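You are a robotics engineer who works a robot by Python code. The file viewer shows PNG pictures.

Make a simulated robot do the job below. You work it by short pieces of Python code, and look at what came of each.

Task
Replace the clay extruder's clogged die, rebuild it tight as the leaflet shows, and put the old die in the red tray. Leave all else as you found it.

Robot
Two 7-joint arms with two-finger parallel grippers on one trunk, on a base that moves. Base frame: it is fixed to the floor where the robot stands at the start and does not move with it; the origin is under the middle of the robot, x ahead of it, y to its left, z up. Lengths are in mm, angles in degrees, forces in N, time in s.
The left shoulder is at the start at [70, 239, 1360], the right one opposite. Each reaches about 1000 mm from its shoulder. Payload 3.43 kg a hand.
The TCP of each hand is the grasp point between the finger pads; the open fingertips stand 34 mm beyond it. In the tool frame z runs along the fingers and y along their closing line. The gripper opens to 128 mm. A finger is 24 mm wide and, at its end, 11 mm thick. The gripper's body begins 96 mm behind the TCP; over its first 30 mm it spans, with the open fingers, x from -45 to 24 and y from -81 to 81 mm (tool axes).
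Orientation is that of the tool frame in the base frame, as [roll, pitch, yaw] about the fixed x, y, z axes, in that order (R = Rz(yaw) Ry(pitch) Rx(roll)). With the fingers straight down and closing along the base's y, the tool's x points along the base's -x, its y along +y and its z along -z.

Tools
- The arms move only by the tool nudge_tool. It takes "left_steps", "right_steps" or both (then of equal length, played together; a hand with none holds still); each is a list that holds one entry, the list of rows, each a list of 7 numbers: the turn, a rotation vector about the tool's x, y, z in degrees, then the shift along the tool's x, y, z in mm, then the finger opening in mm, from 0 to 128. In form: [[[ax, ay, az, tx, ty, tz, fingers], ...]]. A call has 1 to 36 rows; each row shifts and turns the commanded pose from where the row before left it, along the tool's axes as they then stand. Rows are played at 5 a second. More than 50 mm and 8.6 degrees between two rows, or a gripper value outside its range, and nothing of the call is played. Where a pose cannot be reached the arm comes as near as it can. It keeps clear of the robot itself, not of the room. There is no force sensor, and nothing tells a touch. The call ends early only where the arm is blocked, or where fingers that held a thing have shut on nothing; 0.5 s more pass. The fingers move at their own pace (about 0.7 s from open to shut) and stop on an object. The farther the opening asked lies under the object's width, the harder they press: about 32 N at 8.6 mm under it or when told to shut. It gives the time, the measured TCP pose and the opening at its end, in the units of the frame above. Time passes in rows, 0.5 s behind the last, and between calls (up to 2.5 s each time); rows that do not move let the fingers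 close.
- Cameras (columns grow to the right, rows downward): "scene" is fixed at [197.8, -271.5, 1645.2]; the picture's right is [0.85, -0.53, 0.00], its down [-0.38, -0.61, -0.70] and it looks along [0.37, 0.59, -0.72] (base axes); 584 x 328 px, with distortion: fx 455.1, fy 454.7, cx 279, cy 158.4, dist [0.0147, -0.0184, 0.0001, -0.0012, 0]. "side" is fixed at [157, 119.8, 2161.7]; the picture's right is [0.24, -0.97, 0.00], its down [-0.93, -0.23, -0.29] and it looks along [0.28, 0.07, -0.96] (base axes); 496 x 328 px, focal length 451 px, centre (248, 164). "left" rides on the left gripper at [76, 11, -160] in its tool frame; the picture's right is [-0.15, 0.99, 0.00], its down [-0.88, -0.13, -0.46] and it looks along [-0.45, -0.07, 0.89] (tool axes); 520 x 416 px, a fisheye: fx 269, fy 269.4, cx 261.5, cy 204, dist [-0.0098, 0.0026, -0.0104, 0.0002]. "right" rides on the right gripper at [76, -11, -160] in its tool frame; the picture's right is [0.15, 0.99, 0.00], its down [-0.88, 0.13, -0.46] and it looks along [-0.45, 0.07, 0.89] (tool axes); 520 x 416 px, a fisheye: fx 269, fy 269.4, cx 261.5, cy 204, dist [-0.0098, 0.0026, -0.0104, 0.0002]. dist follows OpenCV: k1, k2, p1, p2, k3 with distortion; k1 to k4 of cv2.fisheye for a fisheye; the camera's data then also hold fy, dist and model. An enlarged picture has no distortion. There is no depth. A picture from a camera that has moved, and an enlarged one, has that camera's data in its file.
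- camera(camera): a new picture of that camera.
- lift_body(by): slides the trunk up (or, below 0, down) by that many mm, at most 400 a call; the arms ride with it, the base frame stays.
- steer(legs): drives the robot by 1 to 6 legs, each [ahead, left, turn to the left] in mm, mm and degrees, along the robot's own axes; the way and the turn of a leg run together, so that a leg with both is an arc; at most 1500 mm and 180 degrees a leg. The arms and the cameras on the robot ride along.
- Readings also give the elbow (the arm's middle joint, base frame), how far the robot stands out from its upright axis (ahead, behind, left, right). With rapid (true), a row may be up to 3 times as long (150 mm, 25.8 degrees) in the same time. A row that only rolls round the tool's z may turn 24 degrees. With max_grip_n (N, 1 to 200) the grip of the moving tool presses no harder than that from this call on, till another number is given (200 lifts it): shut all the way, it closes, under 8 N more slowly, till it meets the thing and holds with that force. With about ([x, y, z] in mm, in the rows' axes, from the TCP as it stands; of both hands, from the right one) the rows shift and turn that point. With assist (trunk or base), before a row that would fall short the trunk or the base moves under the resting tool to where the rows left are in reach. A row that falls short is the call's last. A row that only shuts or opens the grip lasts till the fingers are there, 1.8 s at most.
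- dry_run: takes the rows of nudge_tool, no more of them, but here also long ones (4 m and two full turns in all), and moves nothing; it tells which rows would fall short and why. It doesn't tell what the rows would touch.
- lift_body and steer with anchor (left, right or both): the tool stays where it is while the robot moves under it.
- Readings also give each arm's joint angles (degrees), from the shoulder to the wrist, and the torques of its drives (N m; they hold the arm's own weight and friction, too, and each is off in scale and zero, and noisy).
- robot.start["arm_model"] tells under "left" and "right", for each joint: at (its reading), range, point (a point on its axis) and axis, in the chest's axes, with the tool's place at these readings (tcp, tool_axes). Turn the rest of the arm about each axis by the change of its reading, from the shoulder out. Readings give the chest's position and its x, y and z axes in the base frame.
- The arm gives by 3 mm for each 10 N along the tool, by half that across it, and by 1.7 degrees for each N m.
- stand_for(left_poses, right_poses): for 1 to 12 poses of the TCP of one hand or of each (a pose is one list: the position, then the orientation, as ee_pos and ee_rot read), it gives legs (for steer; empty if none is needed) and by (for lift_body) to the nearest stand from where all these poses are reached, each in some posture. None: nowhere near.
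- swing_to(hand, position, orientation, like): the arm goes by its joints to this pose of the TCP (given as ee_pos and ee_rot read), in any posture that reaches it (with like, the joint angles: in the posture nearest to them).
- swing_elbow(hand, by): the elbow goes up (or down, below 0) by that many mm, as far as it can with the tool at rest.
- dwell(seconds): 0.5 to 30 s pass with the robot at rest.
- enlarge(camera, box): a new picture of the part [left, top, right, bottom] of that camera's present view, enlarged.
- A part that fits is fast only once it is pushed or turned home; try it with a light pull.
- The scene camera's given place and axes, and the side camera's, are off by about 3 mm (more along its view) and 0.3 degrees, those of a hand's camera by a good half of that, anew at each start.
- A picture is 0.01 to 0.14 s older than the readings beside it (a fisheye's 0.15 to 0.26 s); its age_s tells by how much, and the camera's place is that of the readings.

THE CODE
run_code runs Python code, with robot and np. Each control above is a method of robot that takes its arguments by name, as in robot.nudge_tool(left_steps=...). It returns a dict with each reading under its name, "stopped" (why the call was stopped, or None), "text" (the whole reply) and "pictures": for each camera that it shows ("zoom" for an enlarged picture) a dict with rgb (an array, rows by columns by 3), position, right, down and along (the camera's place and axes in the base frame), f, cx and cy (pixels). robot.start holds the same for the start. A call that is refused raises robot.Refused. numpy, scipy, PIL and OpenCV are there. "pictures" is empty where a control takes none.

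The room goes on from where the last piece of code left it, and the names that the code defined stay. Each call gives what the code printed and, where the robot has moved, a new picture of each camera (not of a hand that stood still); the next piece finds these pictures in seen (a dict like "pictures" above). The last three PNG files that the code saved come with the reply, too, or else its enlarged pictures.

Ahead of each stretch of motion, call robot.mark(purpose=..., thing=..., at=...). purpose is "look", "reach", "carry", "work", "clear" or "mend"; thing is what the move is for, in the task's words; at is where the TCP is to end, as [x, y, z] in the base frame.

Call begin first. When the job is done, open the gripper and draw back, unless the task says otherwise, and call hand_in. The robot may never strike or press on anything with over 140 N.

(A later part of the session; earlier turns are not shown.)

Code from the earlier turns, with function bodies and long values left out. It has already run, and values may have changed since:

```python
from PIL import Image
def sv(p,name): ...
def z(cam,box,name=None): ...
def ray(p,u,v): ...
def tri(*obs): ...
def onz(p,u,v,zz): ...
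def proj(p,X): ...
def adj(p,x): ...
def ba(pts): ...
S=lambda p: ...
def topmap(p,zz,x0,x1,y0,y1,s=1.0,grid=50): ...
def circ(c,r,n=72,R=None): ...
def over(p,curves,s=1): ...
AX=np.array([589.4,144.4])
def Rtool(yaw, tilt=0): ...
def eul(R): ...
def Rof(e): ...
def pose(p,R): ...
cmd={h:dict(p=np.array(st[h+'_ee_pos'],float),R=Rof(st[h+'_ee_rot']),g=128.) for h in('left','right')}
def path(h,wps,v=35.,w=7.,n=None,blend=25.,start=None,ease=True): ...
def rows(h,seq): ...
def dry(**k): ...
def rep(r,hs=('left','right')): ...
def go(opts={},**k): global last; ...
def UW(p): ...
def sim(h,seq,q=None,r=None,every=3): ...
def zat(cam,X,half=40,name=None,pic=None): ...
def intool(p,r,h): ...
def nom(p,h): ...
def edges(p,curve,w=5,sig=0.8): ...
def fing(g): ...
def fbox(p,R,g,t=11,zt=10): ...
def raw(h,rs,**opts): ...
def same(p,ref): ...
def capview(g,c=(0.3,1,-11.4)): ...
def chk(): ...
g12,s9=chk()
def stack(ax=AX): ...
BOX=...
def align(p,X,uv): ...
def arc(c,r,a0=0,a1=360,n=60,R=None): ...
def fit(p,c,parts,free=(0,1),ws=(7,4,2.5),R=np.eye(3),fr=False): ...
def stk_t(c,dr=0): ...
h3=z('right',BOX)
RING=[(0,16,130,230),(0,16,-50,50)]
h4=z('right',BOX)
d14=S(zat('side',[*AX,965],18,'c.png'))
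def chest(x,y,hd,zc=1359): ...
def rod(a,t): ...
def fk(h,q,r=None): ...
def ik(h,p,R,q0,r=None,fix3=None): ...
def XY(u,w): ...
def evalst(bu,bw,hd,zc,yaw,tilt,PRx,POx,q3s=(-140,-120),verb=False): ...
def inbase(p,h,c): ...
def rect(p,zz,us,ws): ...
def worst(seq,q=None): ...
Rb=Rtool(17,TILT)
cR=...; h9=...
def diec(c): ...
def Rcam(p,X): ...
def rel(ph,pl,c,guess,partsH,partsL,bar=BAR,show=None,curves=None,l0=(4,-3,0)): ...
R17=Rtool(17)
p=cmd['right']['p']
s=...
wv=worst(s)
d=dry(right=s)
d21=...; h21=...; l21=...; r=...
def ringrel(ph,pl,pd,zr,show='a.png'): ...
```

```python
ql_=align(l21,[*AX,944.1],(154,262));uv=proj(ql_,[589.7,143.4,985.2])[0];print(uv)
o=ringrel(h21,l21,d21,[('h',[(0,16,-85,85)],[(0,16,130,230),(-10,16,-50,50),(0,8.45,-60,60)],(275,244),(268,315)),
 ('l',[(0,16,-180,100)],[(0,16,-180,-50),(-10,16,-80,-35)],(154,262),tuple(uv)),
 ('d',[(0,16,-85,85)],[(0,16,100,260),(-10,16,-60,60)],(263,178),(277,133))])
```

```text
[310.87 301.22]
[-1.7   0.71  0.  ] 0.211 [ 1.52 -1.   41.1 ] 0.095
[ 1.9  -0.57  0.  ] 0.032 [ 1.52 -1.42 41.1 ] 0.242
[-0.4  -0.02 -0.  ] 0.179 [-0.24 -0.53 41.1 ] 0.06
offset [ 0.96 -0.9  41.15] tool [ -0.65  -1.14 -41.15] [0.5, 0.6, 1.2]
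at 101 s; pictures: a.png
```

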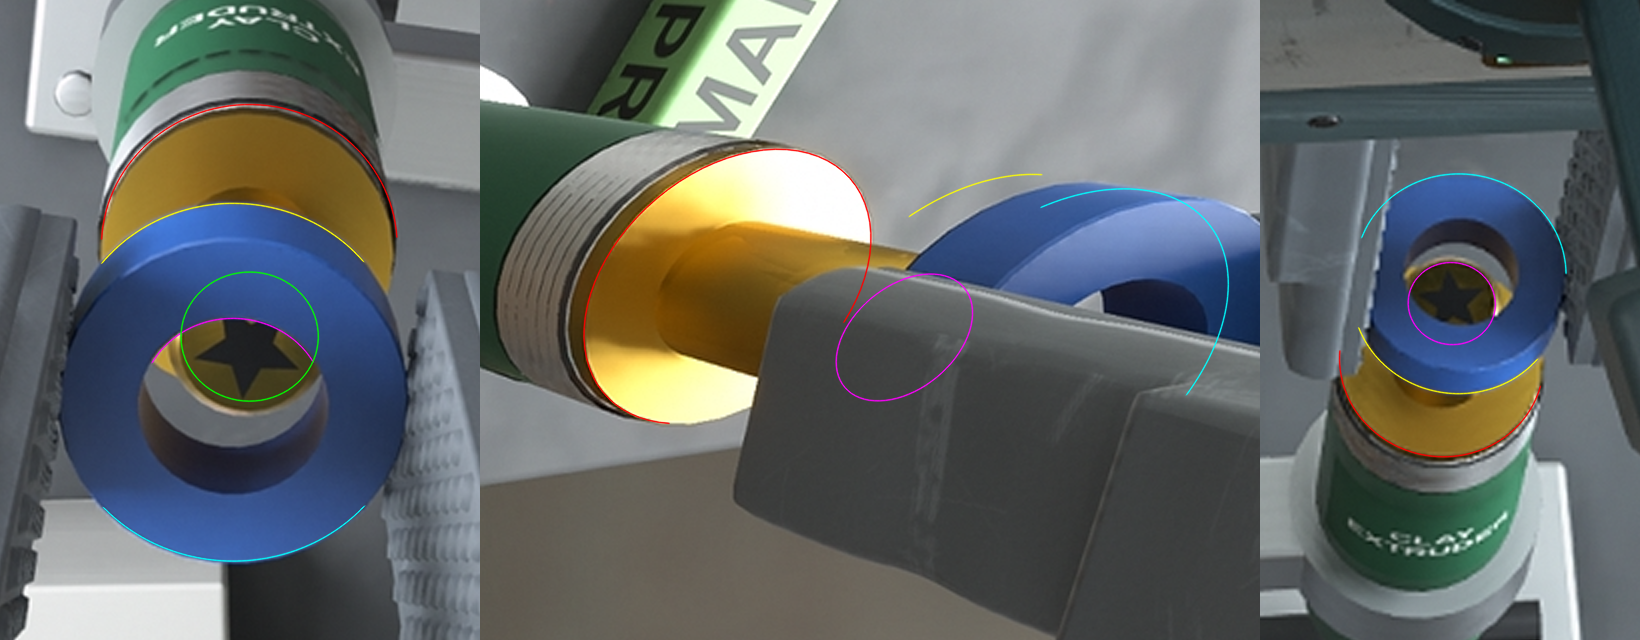

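```python
h22=z('right',BOX);l22=zat('left',[*AX,965],35);d22=S(zat('side',[*AX,965],18))
print(h21['age_s'],l21['age_s'],l22['age_s'],{k:v for k,v in l22.items() if k!='rgb'})
q=align(l22,[*AX,944.1],(154,262))
Image.fromarray(over(q,[circ([*AX,944.1],16),circ([589.7,143.4,986],16),circ([589.7,143.4,976],16),circ([589.7,143.4,986],8.45)]+fbox([589.7,143.4,1012.3],R17,33),2)).save('a.png')
Image.fromarray(np.hstack([l21['rgb'],l22['rgb']])).save('b.png');Image.fromarray(np.hstack([h21['rgb'],h22['rgb']])).save('c.png')
```

```text
0.197 0.249 0.249 {'position': array([ 606.1,  329.8, 1171.5]), 'right': array([ 0.15, -0.99, -0.  ]), 'down': array([-0.88, -0.13,  0.45]), 'along': array([-0.45, -0.06, -0.89]), 'f': 922.5, 'cx': -616.4, 'cy': 541.1, 'age_s': 0.249}
at 101 s; pictures: a.png, b.png, c.png
```

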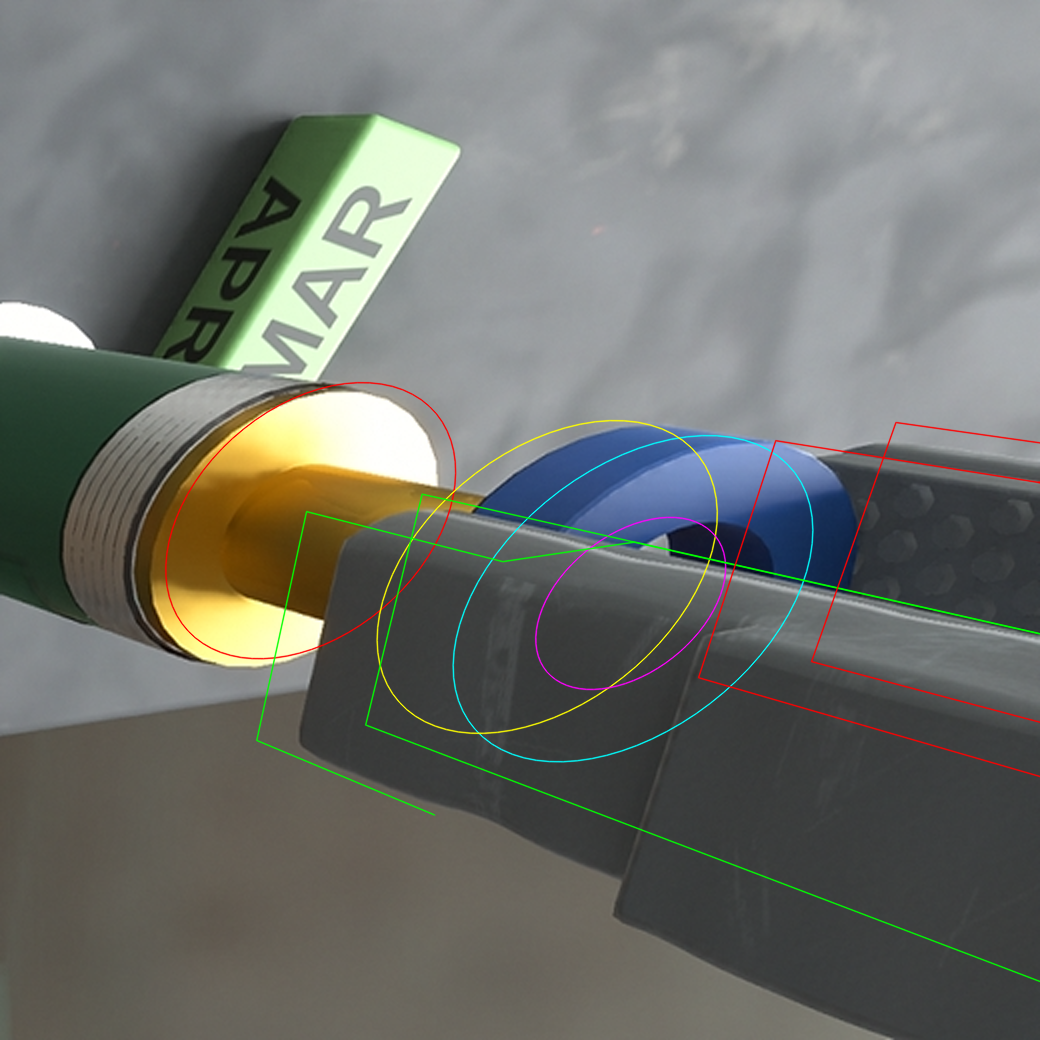

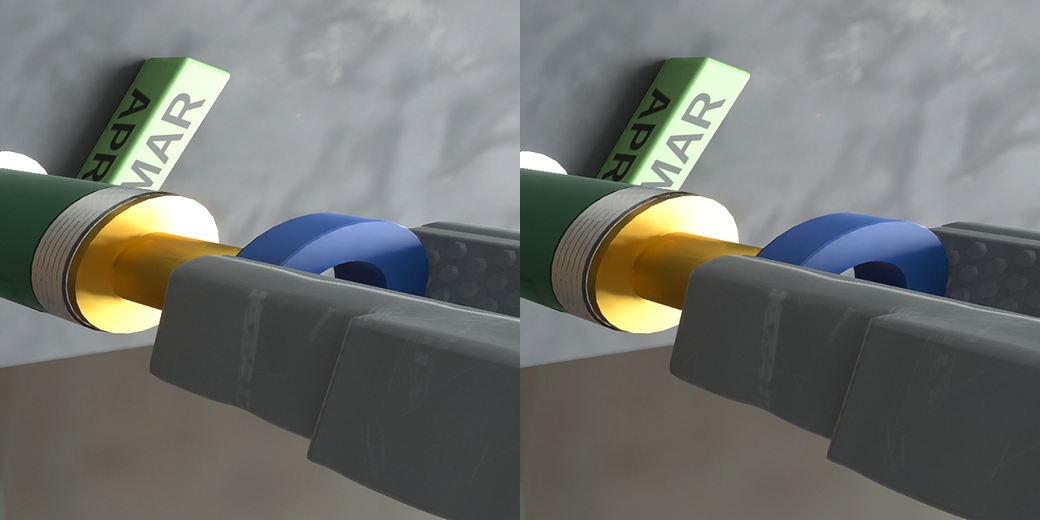

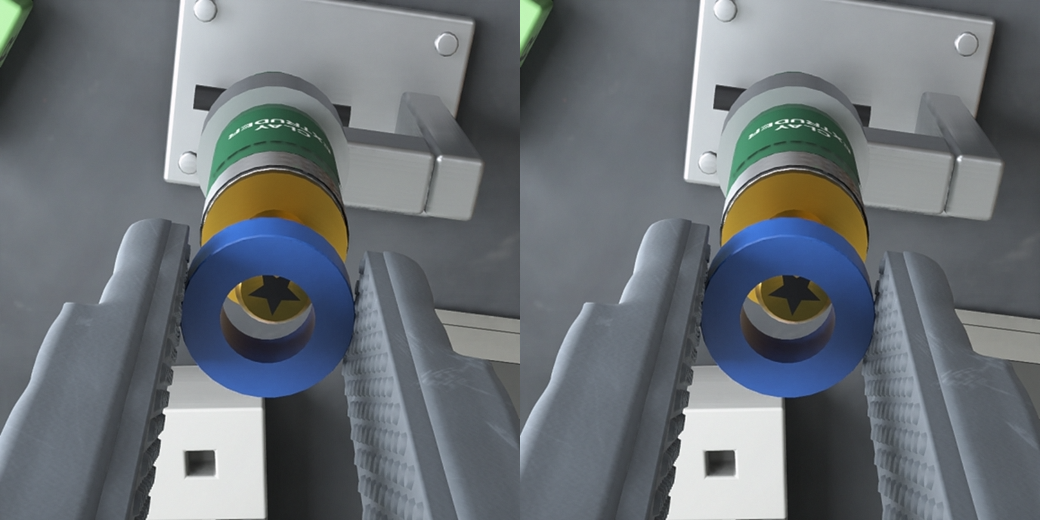

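```python
cmd['right']['p']=cmd['right']['p']+[0,0,4.]   # bookkeeping only
ZOFF=4.
o=ringrel(h22,l22,d22,[('h',[(0,16,-85,85)],[(0,16,130,230),(-10,16,-50,50),(0,8.45,-60,60)],(275,246),(268,315)),
 ('l',[(0,16,-180,100)],[(0,16,-180,-50),(-10,16,-80,-35)],(146,264),(338,303)),
 ('d',[(0,16,-85,85)],[(0,16,100,260),(-10,16,-60,60)],(263,178),(277,133))])
```

```text
[-0.38  1.33  0.  ] 0.16 [ 0.38 -1.51 45.1 ] 0.052
[ 1.9  -0.56  0.  ] 0.037 [ 1.51 -3.71 45.1 ] 0.14
[-0.4  -0.01 -0.  ] 0.175 [-1.72 -0.57 45.1 ] 0.116
offset [-0.03 -1.46 45.95] tool [  0.46  -1.39 -45.95] [0.2, 1.9, 2.0]
at 101 s; pictures: a.png
```

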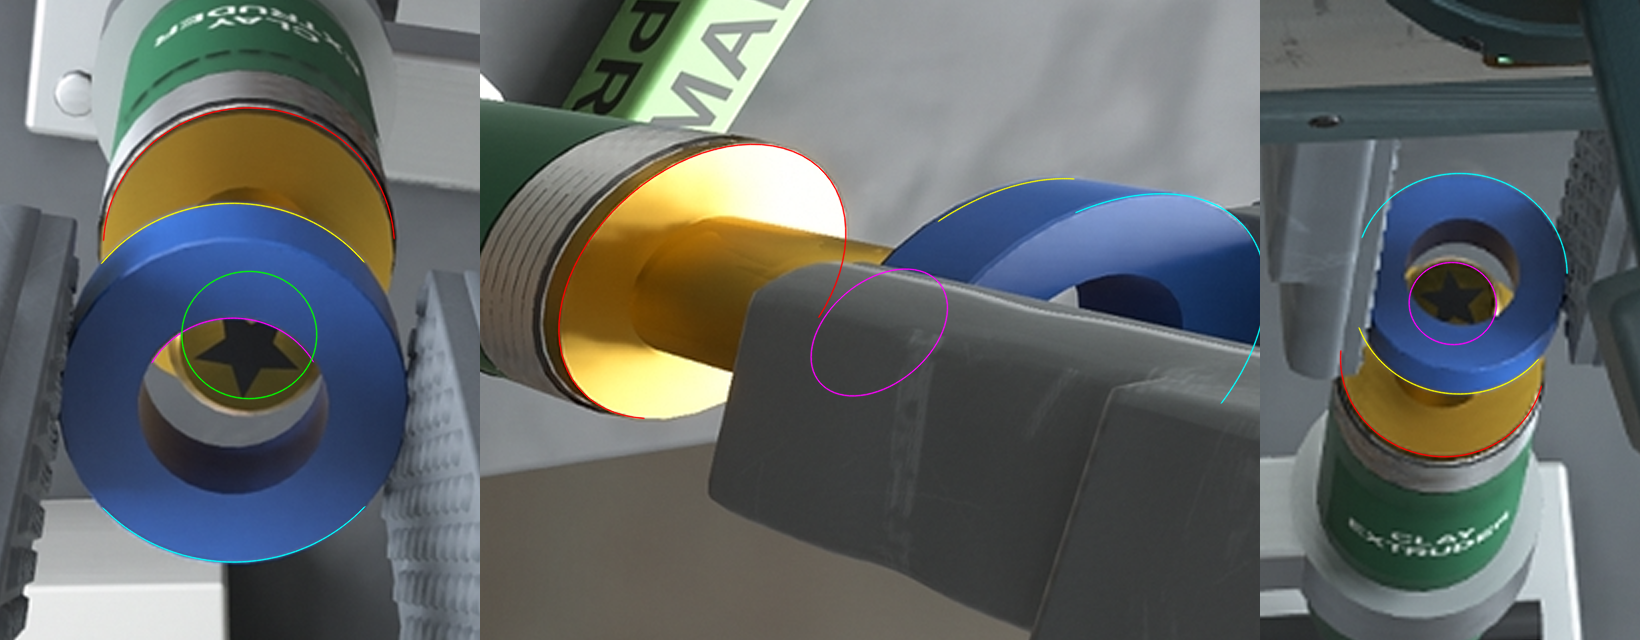

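```python
cmd['right']['p']=cmd['right']['p']-[0,0,4.]
last=robot.dwell(seconds=0.5);rep(last,('right',))
h22=z('right',BOX);l22=zat('left',[*AX,965],35);d22=S(zat('side',[*AX,965],18))
Image.fromarray(np.hstack([l21['rgb'],l22['rgb']])).save('b.png');Image.fromarray(np.hstack([h21['rgb'],h22['rgb']])).save('c.png')
o=ringrel(h22,l22,d22,[('h',[(0,16,-85,85)],[(0,16,130,230),(-10,16,-50,50),(0,8.45,-60,60)],(271,248),(268,315)),
 ('l',[(0,16,-180,100)],[(0,16,-180,-50),(-10,16,-80,-35)],(146,264),(312,309)),
 ('d',[(0,16,-85,85)],[(0,16,100,260),(-10,16,-60,60)],(263,178),(277,133))])
```

```text
right t 101.9 pos [591.3, 145.1, 1011.8] rot [179.8, 0.1, -163.0] err [1.5 1.3 0.3] [ 0.22 -0.04  0.  ] open 31.2 
   q [97.5, 34.1, -117.9, 118.2, 84.0, -66.1, 66.7] tau [22.83, 0.58, 10.3, -1.99, 0.02, 0.04, 0.14] elbow [520.9, -157.8, 1387.2] uw [ 449.76 -306.29]
[-0.64 -0.64  0.  ] 0.253 [ 0.61  0.15 41.1 ] 0.09
[ 2.04 -0.27  0.  ] 0.033 [-0.56 -3.22 41.1 ] 0.158
[-0.39  0.04 -0.  ] 0.16 [-0.09 -0.26 41.1 ] 0.062
offset [-0.56 -0.36 43.74] tool [  0.65  -0.18 -43.74] [0.2, 0.3, 0.4]
at 102 s; pictures: scene, side, b.png, c.png, a.png
```

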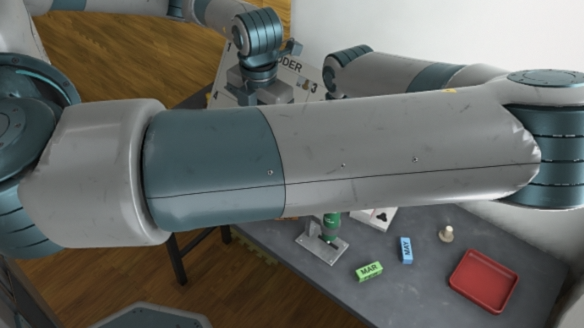

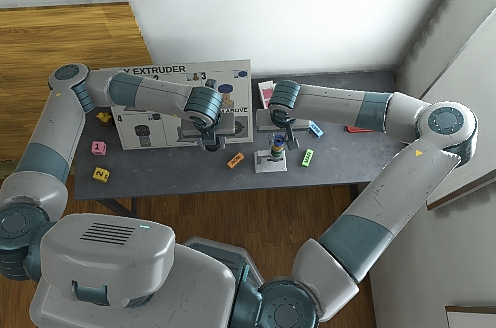

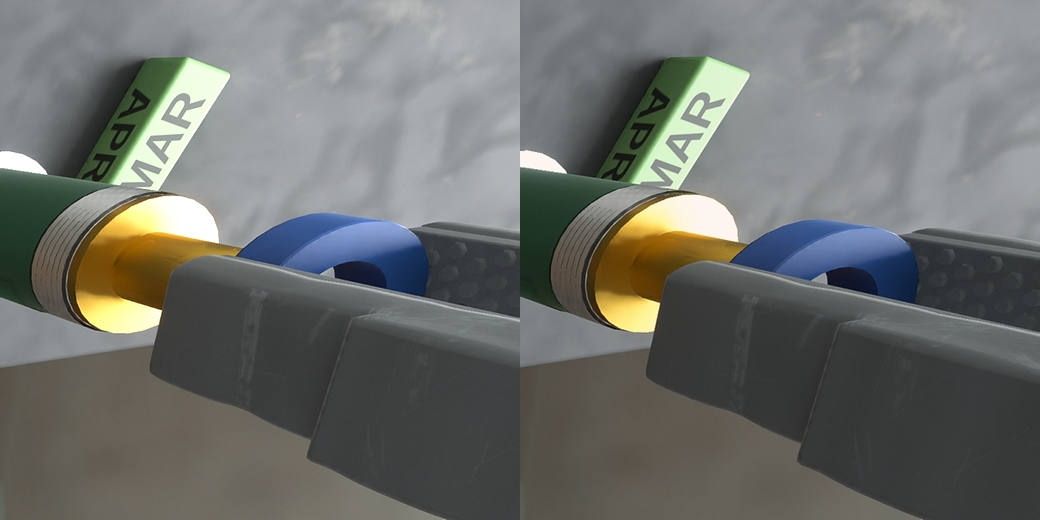

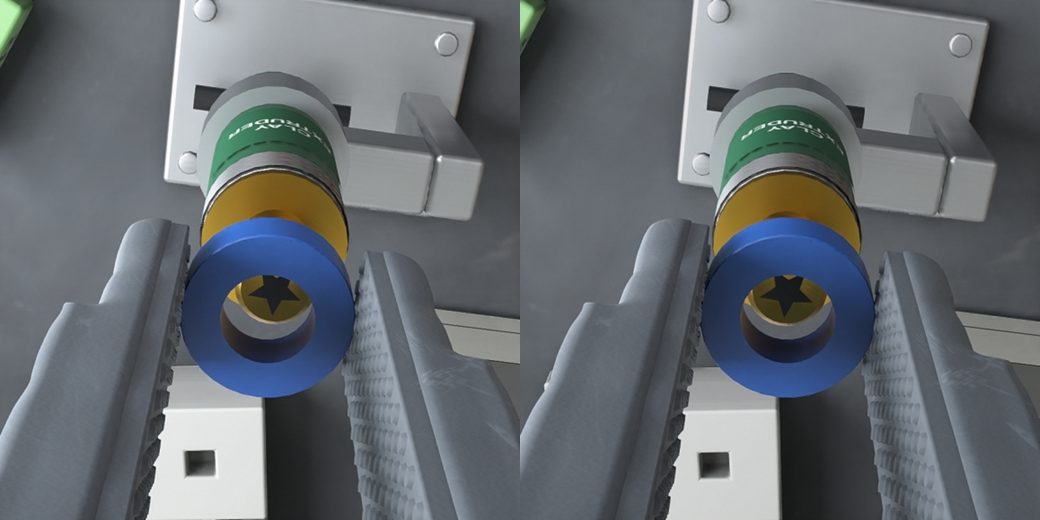

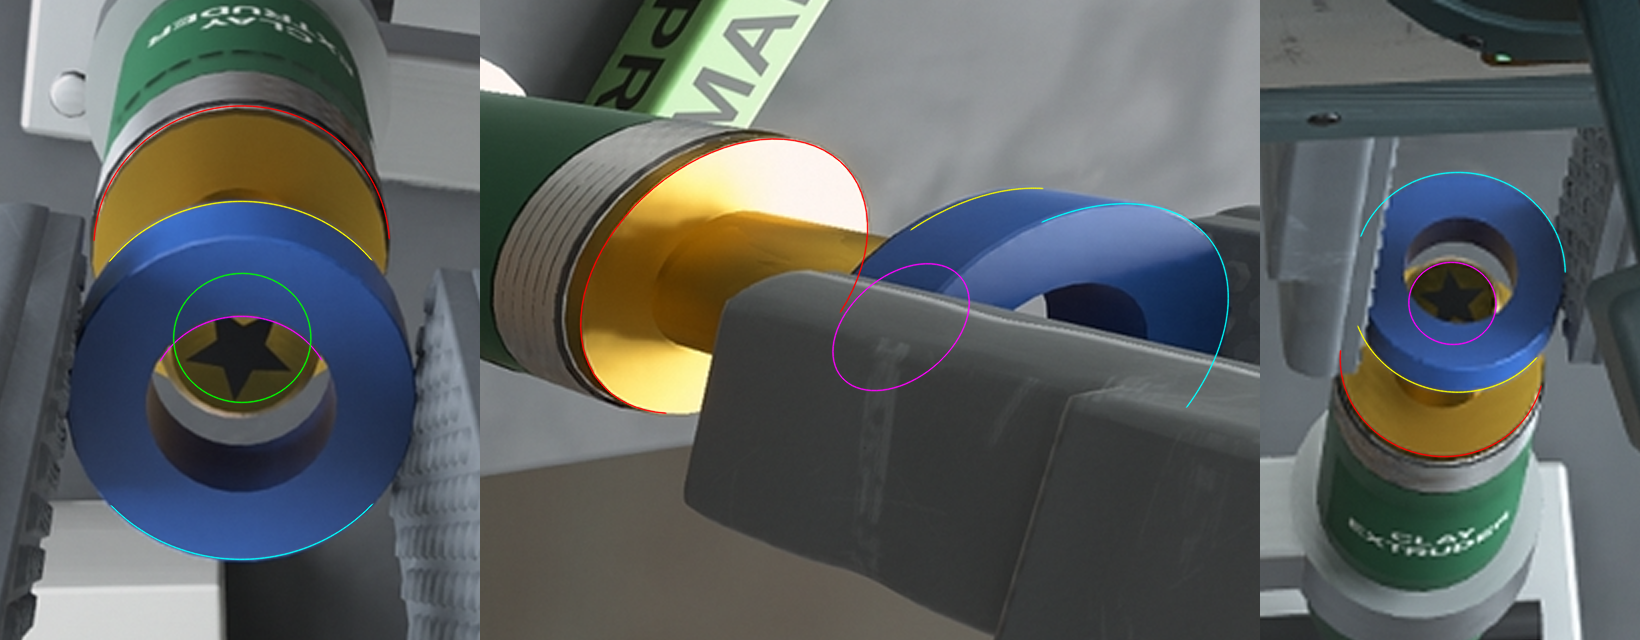

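```python
p=cmd['right']['p']+[0.6,0.2,0]
r=go(right=[(p-[0,0,dz],R17,0) for dz in(3,6,9,12,12)])
h23=z('right',BOX,'a.png');l23=zat('left',[*AX,965],35,'b.png');d23=S(zat('side',[*AX,965],18,'c.png'))
print(fit(nom(h23,'right'),[0.1,0.3,26.3],RING,ws=(4,3,2),fr=True))
```

```text
right t 103.1 pos [589.5, 144.4, 999.8] rot [179.8, 0.1, -163.0] err [-0.9  0.4  0.3] [ 0.22 -0.04  0.  ] open 31.2 
   q [96.2, 33.8, -118.2, 117.6, 82.7, -65.5, 67.1] tau [22.42, 0.69, 9.36, -1.55, 0.22, 0.07, 0.09] elbow [520.3, -153.9, 1381.1] uw [ 450.35 -302.39]
(array([ 0.03,  0.37, 26.3 ]), 0.046, -0.11)
at 103 s; pictures: scene, right, side, a.png, b.png, c.png
```

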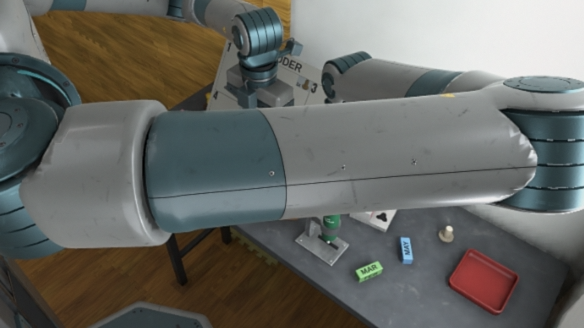

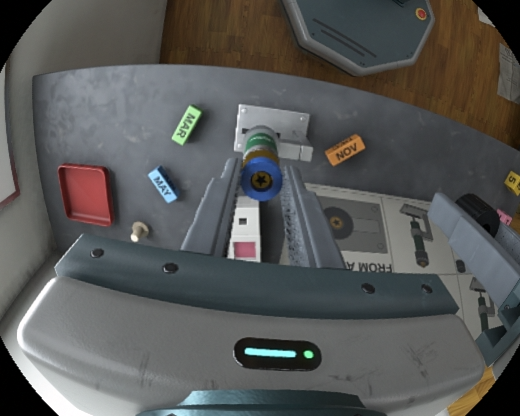

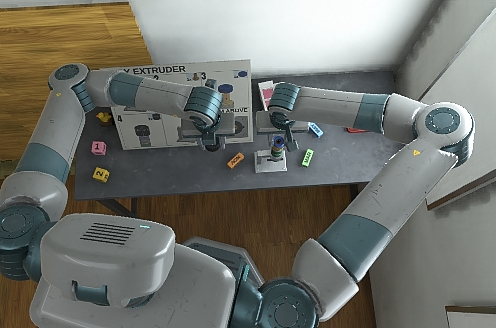

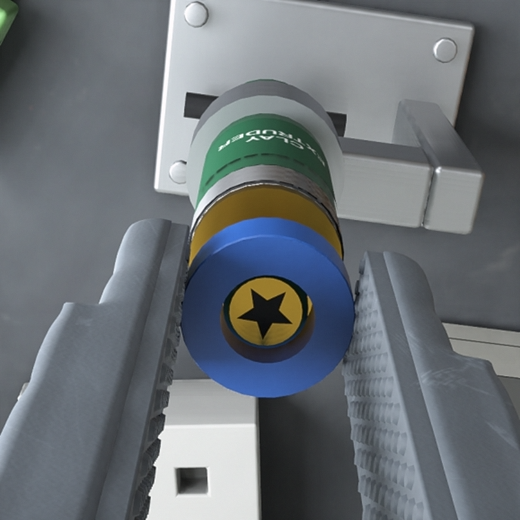

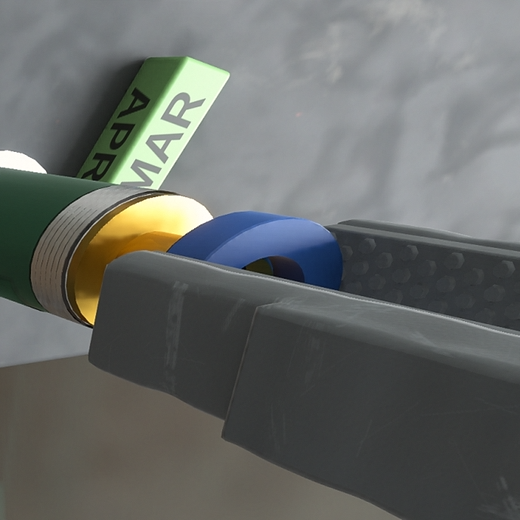

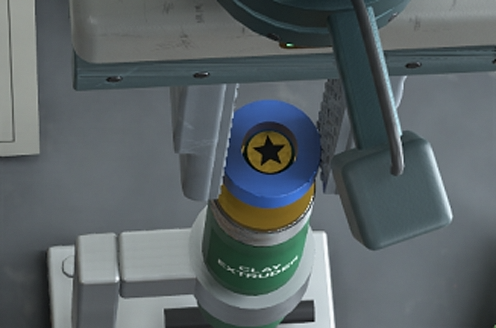

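```python
p=cmd['right']['p']+R17@[0,-0.3,0]
r=go(right=[(p-[0,0,dz],R17,0) for dz in(5,11,16,19.5,22,22)])
h24=z('right',BOX);l24=zat('left',[*AX,955],35,'b.png');d24=S(zat('side',[*AX,955],18,'c.png'))
Image.fromarray(np.hstack([h3['rgb'],h24['rgb']])).save('a.png')
```

```text
right t 104.5 pos [591.7, 145.5, 978.3] rot [179.7, 0.1, -163.0] err [1.21 1.79 0.8 ] [ 0.32 -0.01  0.  ] open 31.2 
   q [93.9, 33.5, -118.9, 116.4, 80.4, -64.5, 67.2] tau [20.98, 1.28, 8.52, -1.36, 0.19, -0.17, 0.09] elbow [524.2, -152.0, 1366.1] uw [ 454.64 -301.74]
at 104 s; pictures: scene, right, side, b.png, c.png, a.png
```

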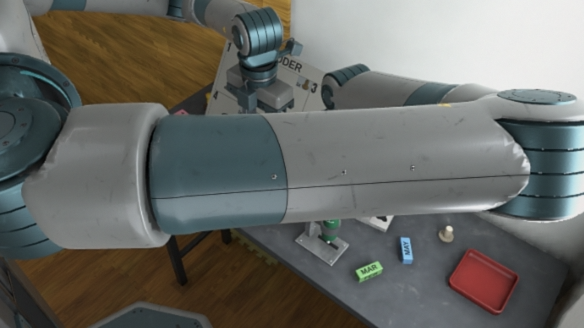

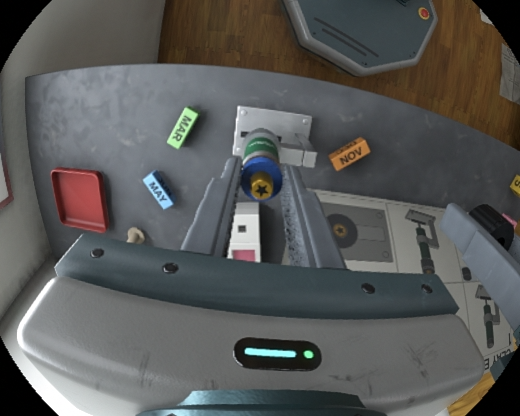

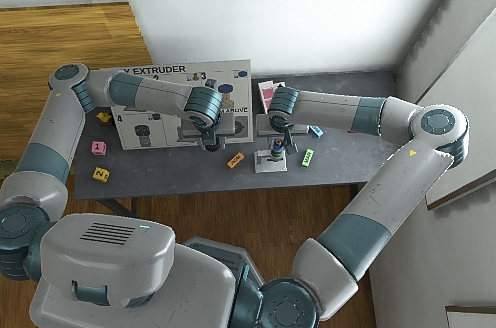

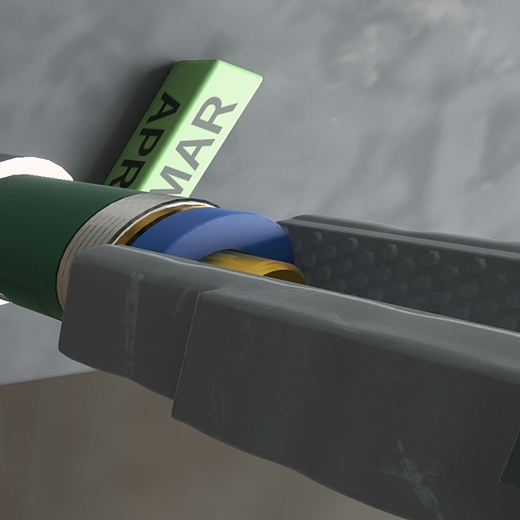

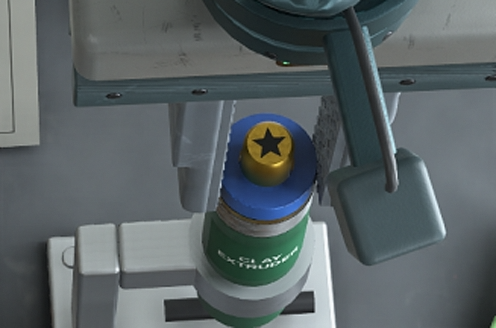

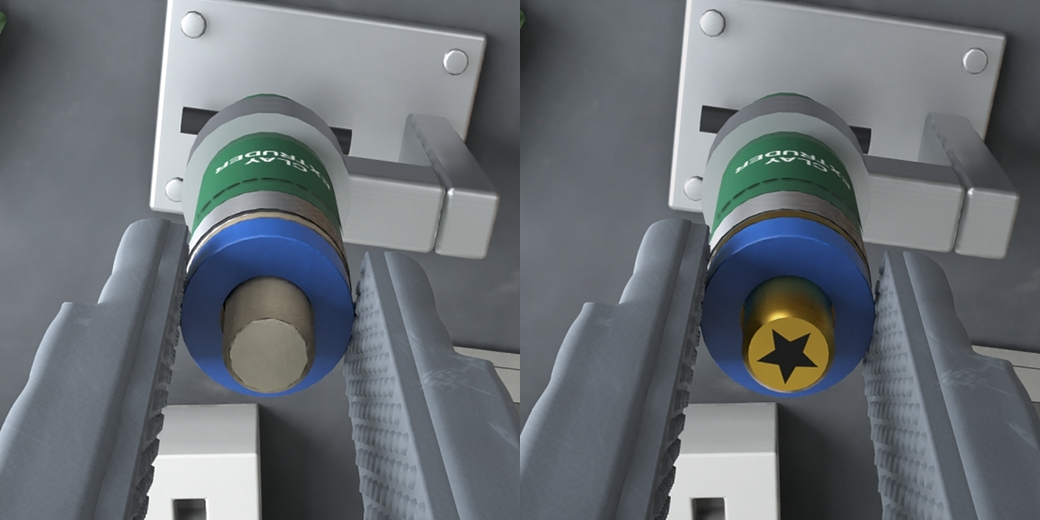

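```python
p=cmd['right']['p']+[0,0,0.5]
WAIT=np.array([730,-38,955.])
c_open=dict(p=p,R=R17,g=44)
sr=path('right',[(p+[0,0,42],R17,44),([665,70,1015],Rtool(20),40),(WAIT,Rtool(25),38)],v=28,blend=25,start=c_open)
wv=worst(sr);print(len(sr),wv)
RL=Rtool(252)
sl=path('left',[([588,160,1018],Rtool(248),0),([592.5,146,1012],RL,0),([592.5,146,991],RL,0)],v=24,blend=12)
k=6
cl=cmd['left'];SL=[(cl['p'],cl['R'],0)]*k+sl+[sl[-1]];SR=sr+[sr[-1]]*(len(SL)-len(sr))
print([int(np.linalg.norm((a[0]-b[0])[:2])) for a,b in zip(SL,SR)])
_=sim('left',sl);d=dry(left=SL,right=SR)
if min(wv)>-378 and 'every row' in d['text']:
    robot.mark(purpose='clear',thing='blue spacer ring',at=[float(v) for v in WAIT])
    r=go(right=[(p,R17,44)])
    robot.mark(purpose='carry',thing='extruder cap (back onto the barrel)',at=[589.4,144.4,954])
    r=go(left=SL,right=SR)
    g20=z('left',[205,110,335,260],'a.png');r20=zat('right',[*AX,965],38,'b.png');d20=S(zat('side',[*AX,965],20,'c.png'))
```

```text
13 [-320, -342, -353, -355]
[185, 186, 197, 219, 243, 267, 283, 289, 290, 292, 293, 289, 275, 254, 233, 229, 229, 229]
0 [  63.   19.  -77.  118. -111.  104.  112.] 0.1 [ 525.  644. 1176.] [693. 457.]
3 [  63.   11.  -75.  109. -113.  106.  129.] 0.0 [ 534.  583. 1169.] [684. 396.]
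6 [  63.    2.  -73.   98. -117.  107.  146.] 0.0 [ 535.  516. 1167.] [665. 332.]
9 [  61.   -5.  -73.   88. -121.  106.  156.] 0.3 [ 527.  470. 1161.] [644. 290.]
10 [  61.   -5.  -74.   87. -121.  105.  155.] 0.1 [ 526.  470. 1157.] [642. 291.]
every row is in reach
right t 105.1 pos [591.7, 145.2, 978.0] rot [179.7, 0.0, -163.0] err [1.21 1.49 0.  ] [ 0.29  0.09 -0.  ] open 44.2 
   q [93.9, 33.5, -118.8, 116.4, 80.5, -64.5, 67.1] tau [22.64, 1.52, 9.5, -1.46, 0.17, -0.21, 0.03] elbow [527.9, -156.4, 1363.0] uw [ 456.85 -307.05]
left t 109.8 pos [588.6, 144.5, 990.7] rot [179.8, -0.4, 71.9] err [-3.9 -1.5 -0.3] [ 0.32 -0.31 -0.1 ] open 42.6 
   q [67.1, -3.4, -82.0, 88.4, -114.0, 98.3, 160.4] tau [24.53, -4.71, 8.97, 3.04, 0.07, -0.09, 0.07] elbow [544.0, 481.7, 1192.2] uw [663.   296.89]
right t 109.8 pos [729.6, -38.0, 955.5] rot [-179.9, 0.0, -155.0] err [-0.4  0.   0.5] [-0.09 -0.04  0.  ] open 38.1 
   q [91.5, 43.4, -118.5, 86.9, 92.4, -62.4, 17.7] tau [24.82, 1.27, 9.96, -2.64, 0.03, 0.02, 0.1] elbow [482.4, -213.2, 1349.7] uw [ 396.46 -347.63]
at 110 s; pictures: scene, right, left, side, a.png, b.png, c.png
```

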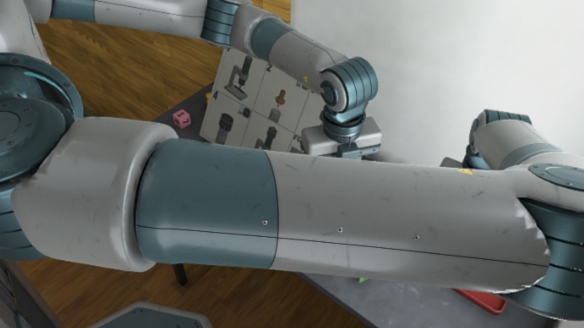

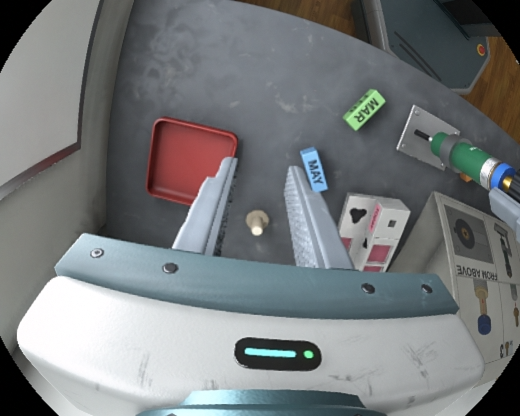

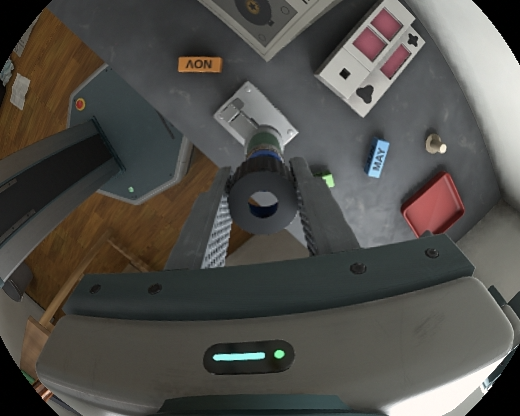

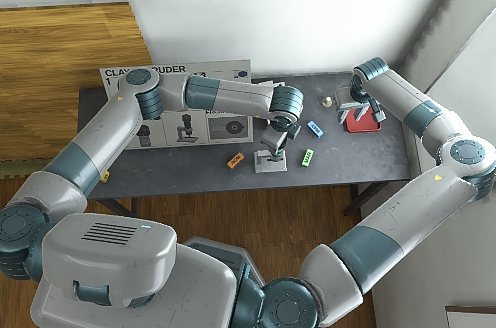

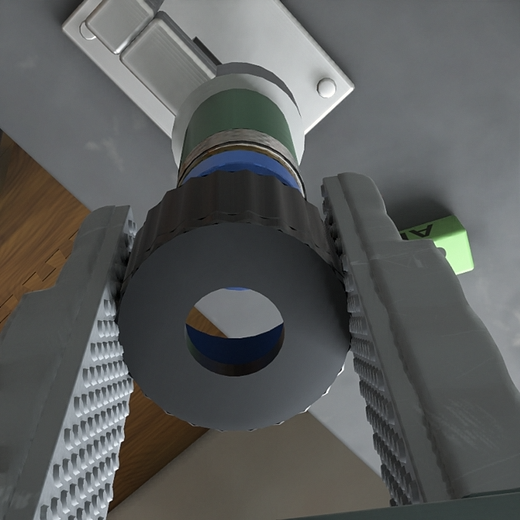

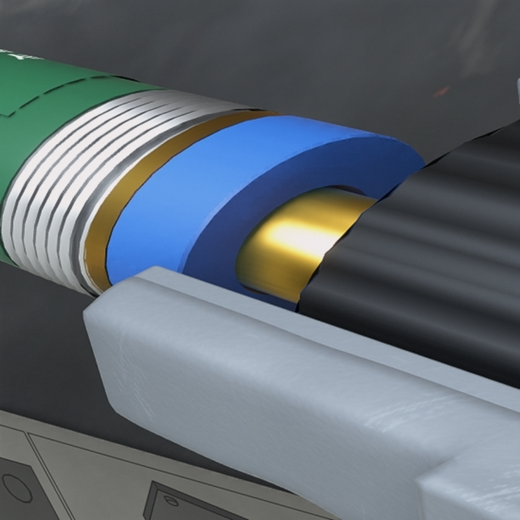

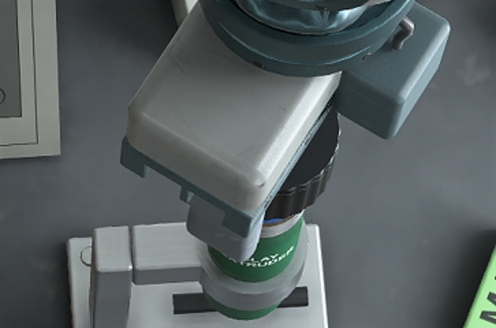

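```python
last=robot.dwell(seconds=0.5)
g21=z('left',[215,115,320,240]);n=nom(g21,'left')
Rd=np.diag([1.,-1,-1])
cc,e,dr=fit(n,[0.1,1.0,-11.4],[(0,9.3,-75,75),(0,9.3,120,240)],R=Rd,fr=True,ws=(5,3,2));print('cap',cc,e,dr)
zt0=991+1.1
bb,e,dr=fit(n,[0.3,2,zt0-927.7],[(0,17,-60,60)],R=Rd,ws=(6,3,2));print('thread foot',bb,e)
def lst(b):return [circ(b,17),circ(b-[0,0,16.5],16),circ(b-[0,0,26.6],16),circ(b+[0,0,50.7],17),circ(b+[0,0,50.7],21.3)]
a=over(n,lst(bb)+[circ(cc,9.3+dr)],2)[:600,200:850]
n12=nom(g12,'left');c12_,e,dr=fit(n12,[0.1,1.0,-11.4],[(0,9.3,-75,75)],R=Rd,ws=(4,3,2));print('ref cap',c12_,e)
b12=c12_+[0,0,965.5-927.7]
k12,e,dr=fit(n12,b12+[0,0,50.7],[(0,17,-65,65)],R=Rd,ws=(6,3,2));print('ref collar',k12,e)
k21,e,dr=fit(n,bb+[0,0,50.7],[(0,17,-65,65)],R=Rd,ws=(6,3,2));print('now collar',k21,e)
b=over(n12,lst(b12),2)[100:700,150:800]
Image.fromarray(np.hstack([a,b])).save('a.png')
r21=zat('right',[*AX,965],45);d21=S(zat('side',[*AX,965],16))
mod=[circ([*AX,927.7],17),circ([*AX,954.3],16),circ([*AX,973.5],22.5),circ([*AX,1003.5],21.8),circ([*AX,944.2],16)]
Image.fromarray(over(r21,mod,2)).save('b.png');Image.fromarray(over(d21,mod+[circ([*AX,877],17)],2)).save('c.png')
```

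```text
cap [ -0.08   0.77 -11.4 ] 0.001 0.21
thread foot [ 0.3   1.09 64.4 ] 0.308
ref cap [  0.02   0.82 -11.4 ] 0.001
ref collar [ 0.02  1.02 77.1 ] 0.123
now collar [  0.95   3.24 115.1 ] 0.065
at 110 s; pictures: scene, side, a.png, b.png, c.png
```

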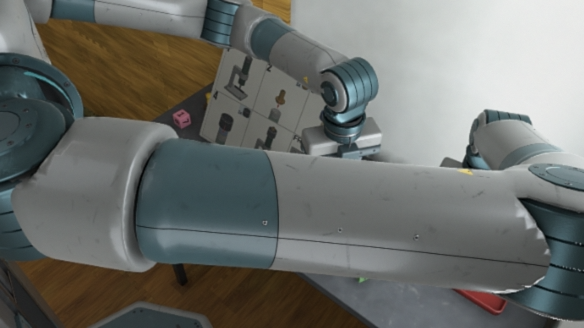

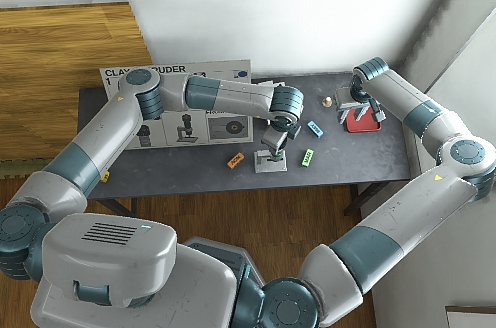

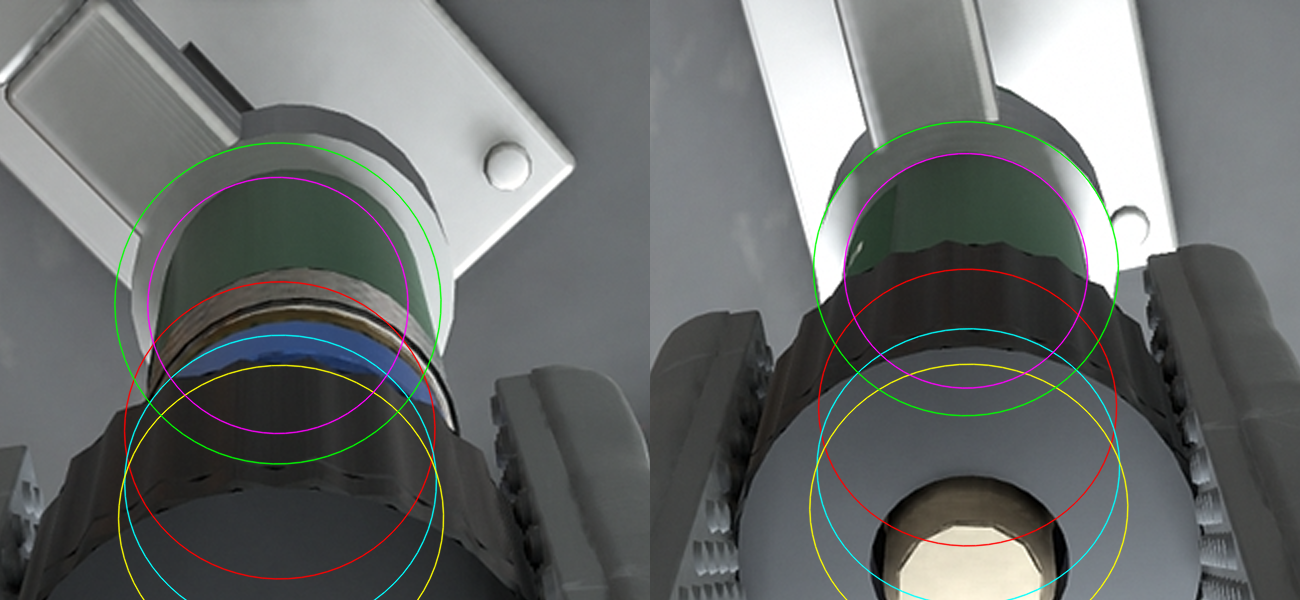

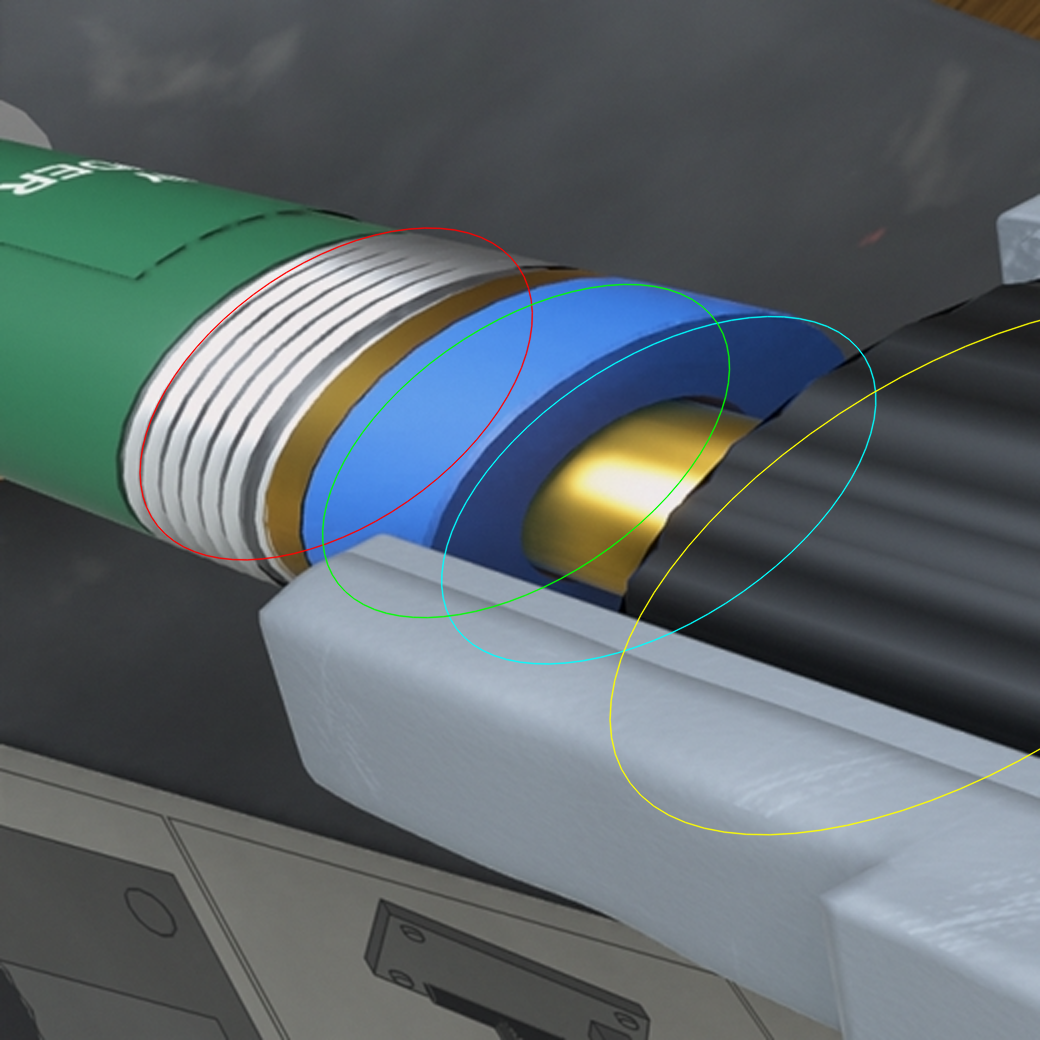

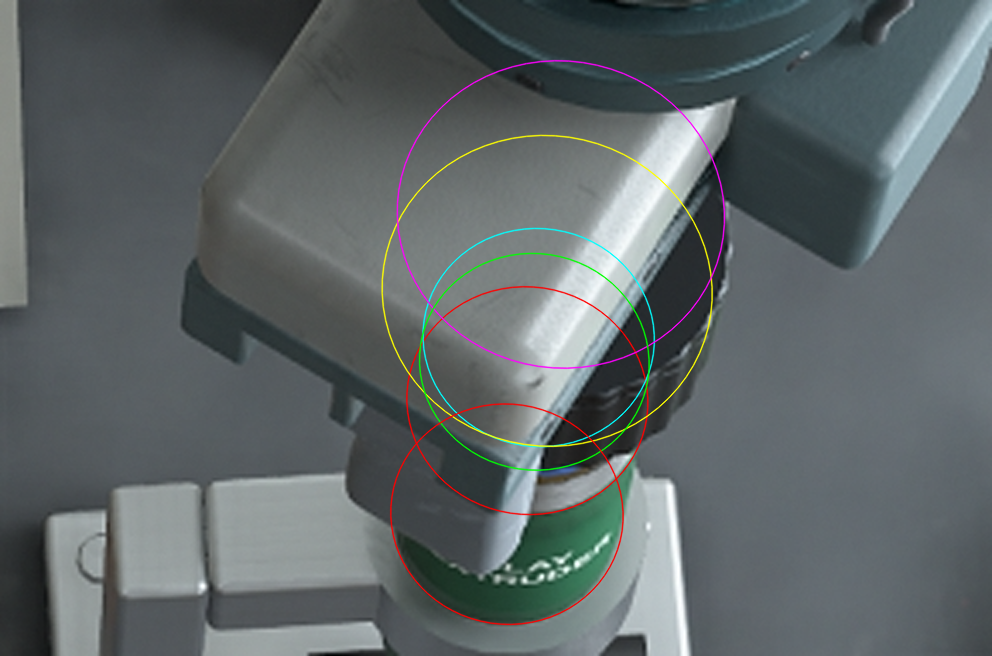

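```python
bb,e,dr=fit(n,[1.8,3.4,zt0-927.7],[(0,17,-60,60),(16.5,16,-45,45)],R=Rd,ws=(4,3,2));print('thread foot',bb,e)
off=np.array([ (bb[0]+k21[0])/2-cc[0], bb[1]-cc[1]-0.15,0]);print(off)
p=cmd['left']['p']+RL@off
r=go(left=[(p-[0,0,dz],RL,0) for dz in(6,12,15,15)])
g22=z('left',[215,115,320,240]);n=nom(g22,'left');zt0=976+1.1
k22,e,dr=fit(n,[0,1,zt0-877],[(0,17,-65,65)],R=Rd,ws=(6,3,2));print('collar',k22,e)
bb,e,dr=fit(n,[k22[0]+.5,k22[1],zt0-927.7],[(0,17,-45,45)],R=Rd,ws=(4,3,2));print('thread foot',bb,e)
Image.fromarray(over(n,lst(bb),2)).save('a.png')
r22=zat('right',[*AX,955],45);d22=S(zat('side',[*AX,965],16))
mod=[circ([*AX,927.7],17),circ([*AX,954.3],16),circ([*AX,958.5],22.5),circ([*AX,988.5],21.8),circ([*AX,944.2],16)]
Image.fromarray(over(r22,mod,2)).save('b.png');Image.fromarray(over(d22,mod+[circ([*AX,877],17)],2)).save('c.png')
```

```text
thread foot [ 1.37  3.18 64.4 ] 0.08
[1.24 2.26 0.  ]
left t 111.6 pos [591.6, 145.7, 974.8] rot [179.8, -0.4, 71.9] err [-3.43 -0.78 -1.2 ] [ 0.32 -0.31 -0.1 ] open 42.6 
   q [66.1, -3.4, -82.9, 87.0, -115.0, 96.9, 159.4] tau [25.37, -4.83, 8.75, 3.19, 0.08, -0.07, 0.07] elbow [543.7, 480.6, 1187.0] uw [662.39 295.93]
collar [ -0.84   1.23 100.1 ] 0.063
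thread foot [-0.56  1.5  49.4 ] 0.05
at 112 s; pictures: scene, left, side, a.png, b.png, c.png
```

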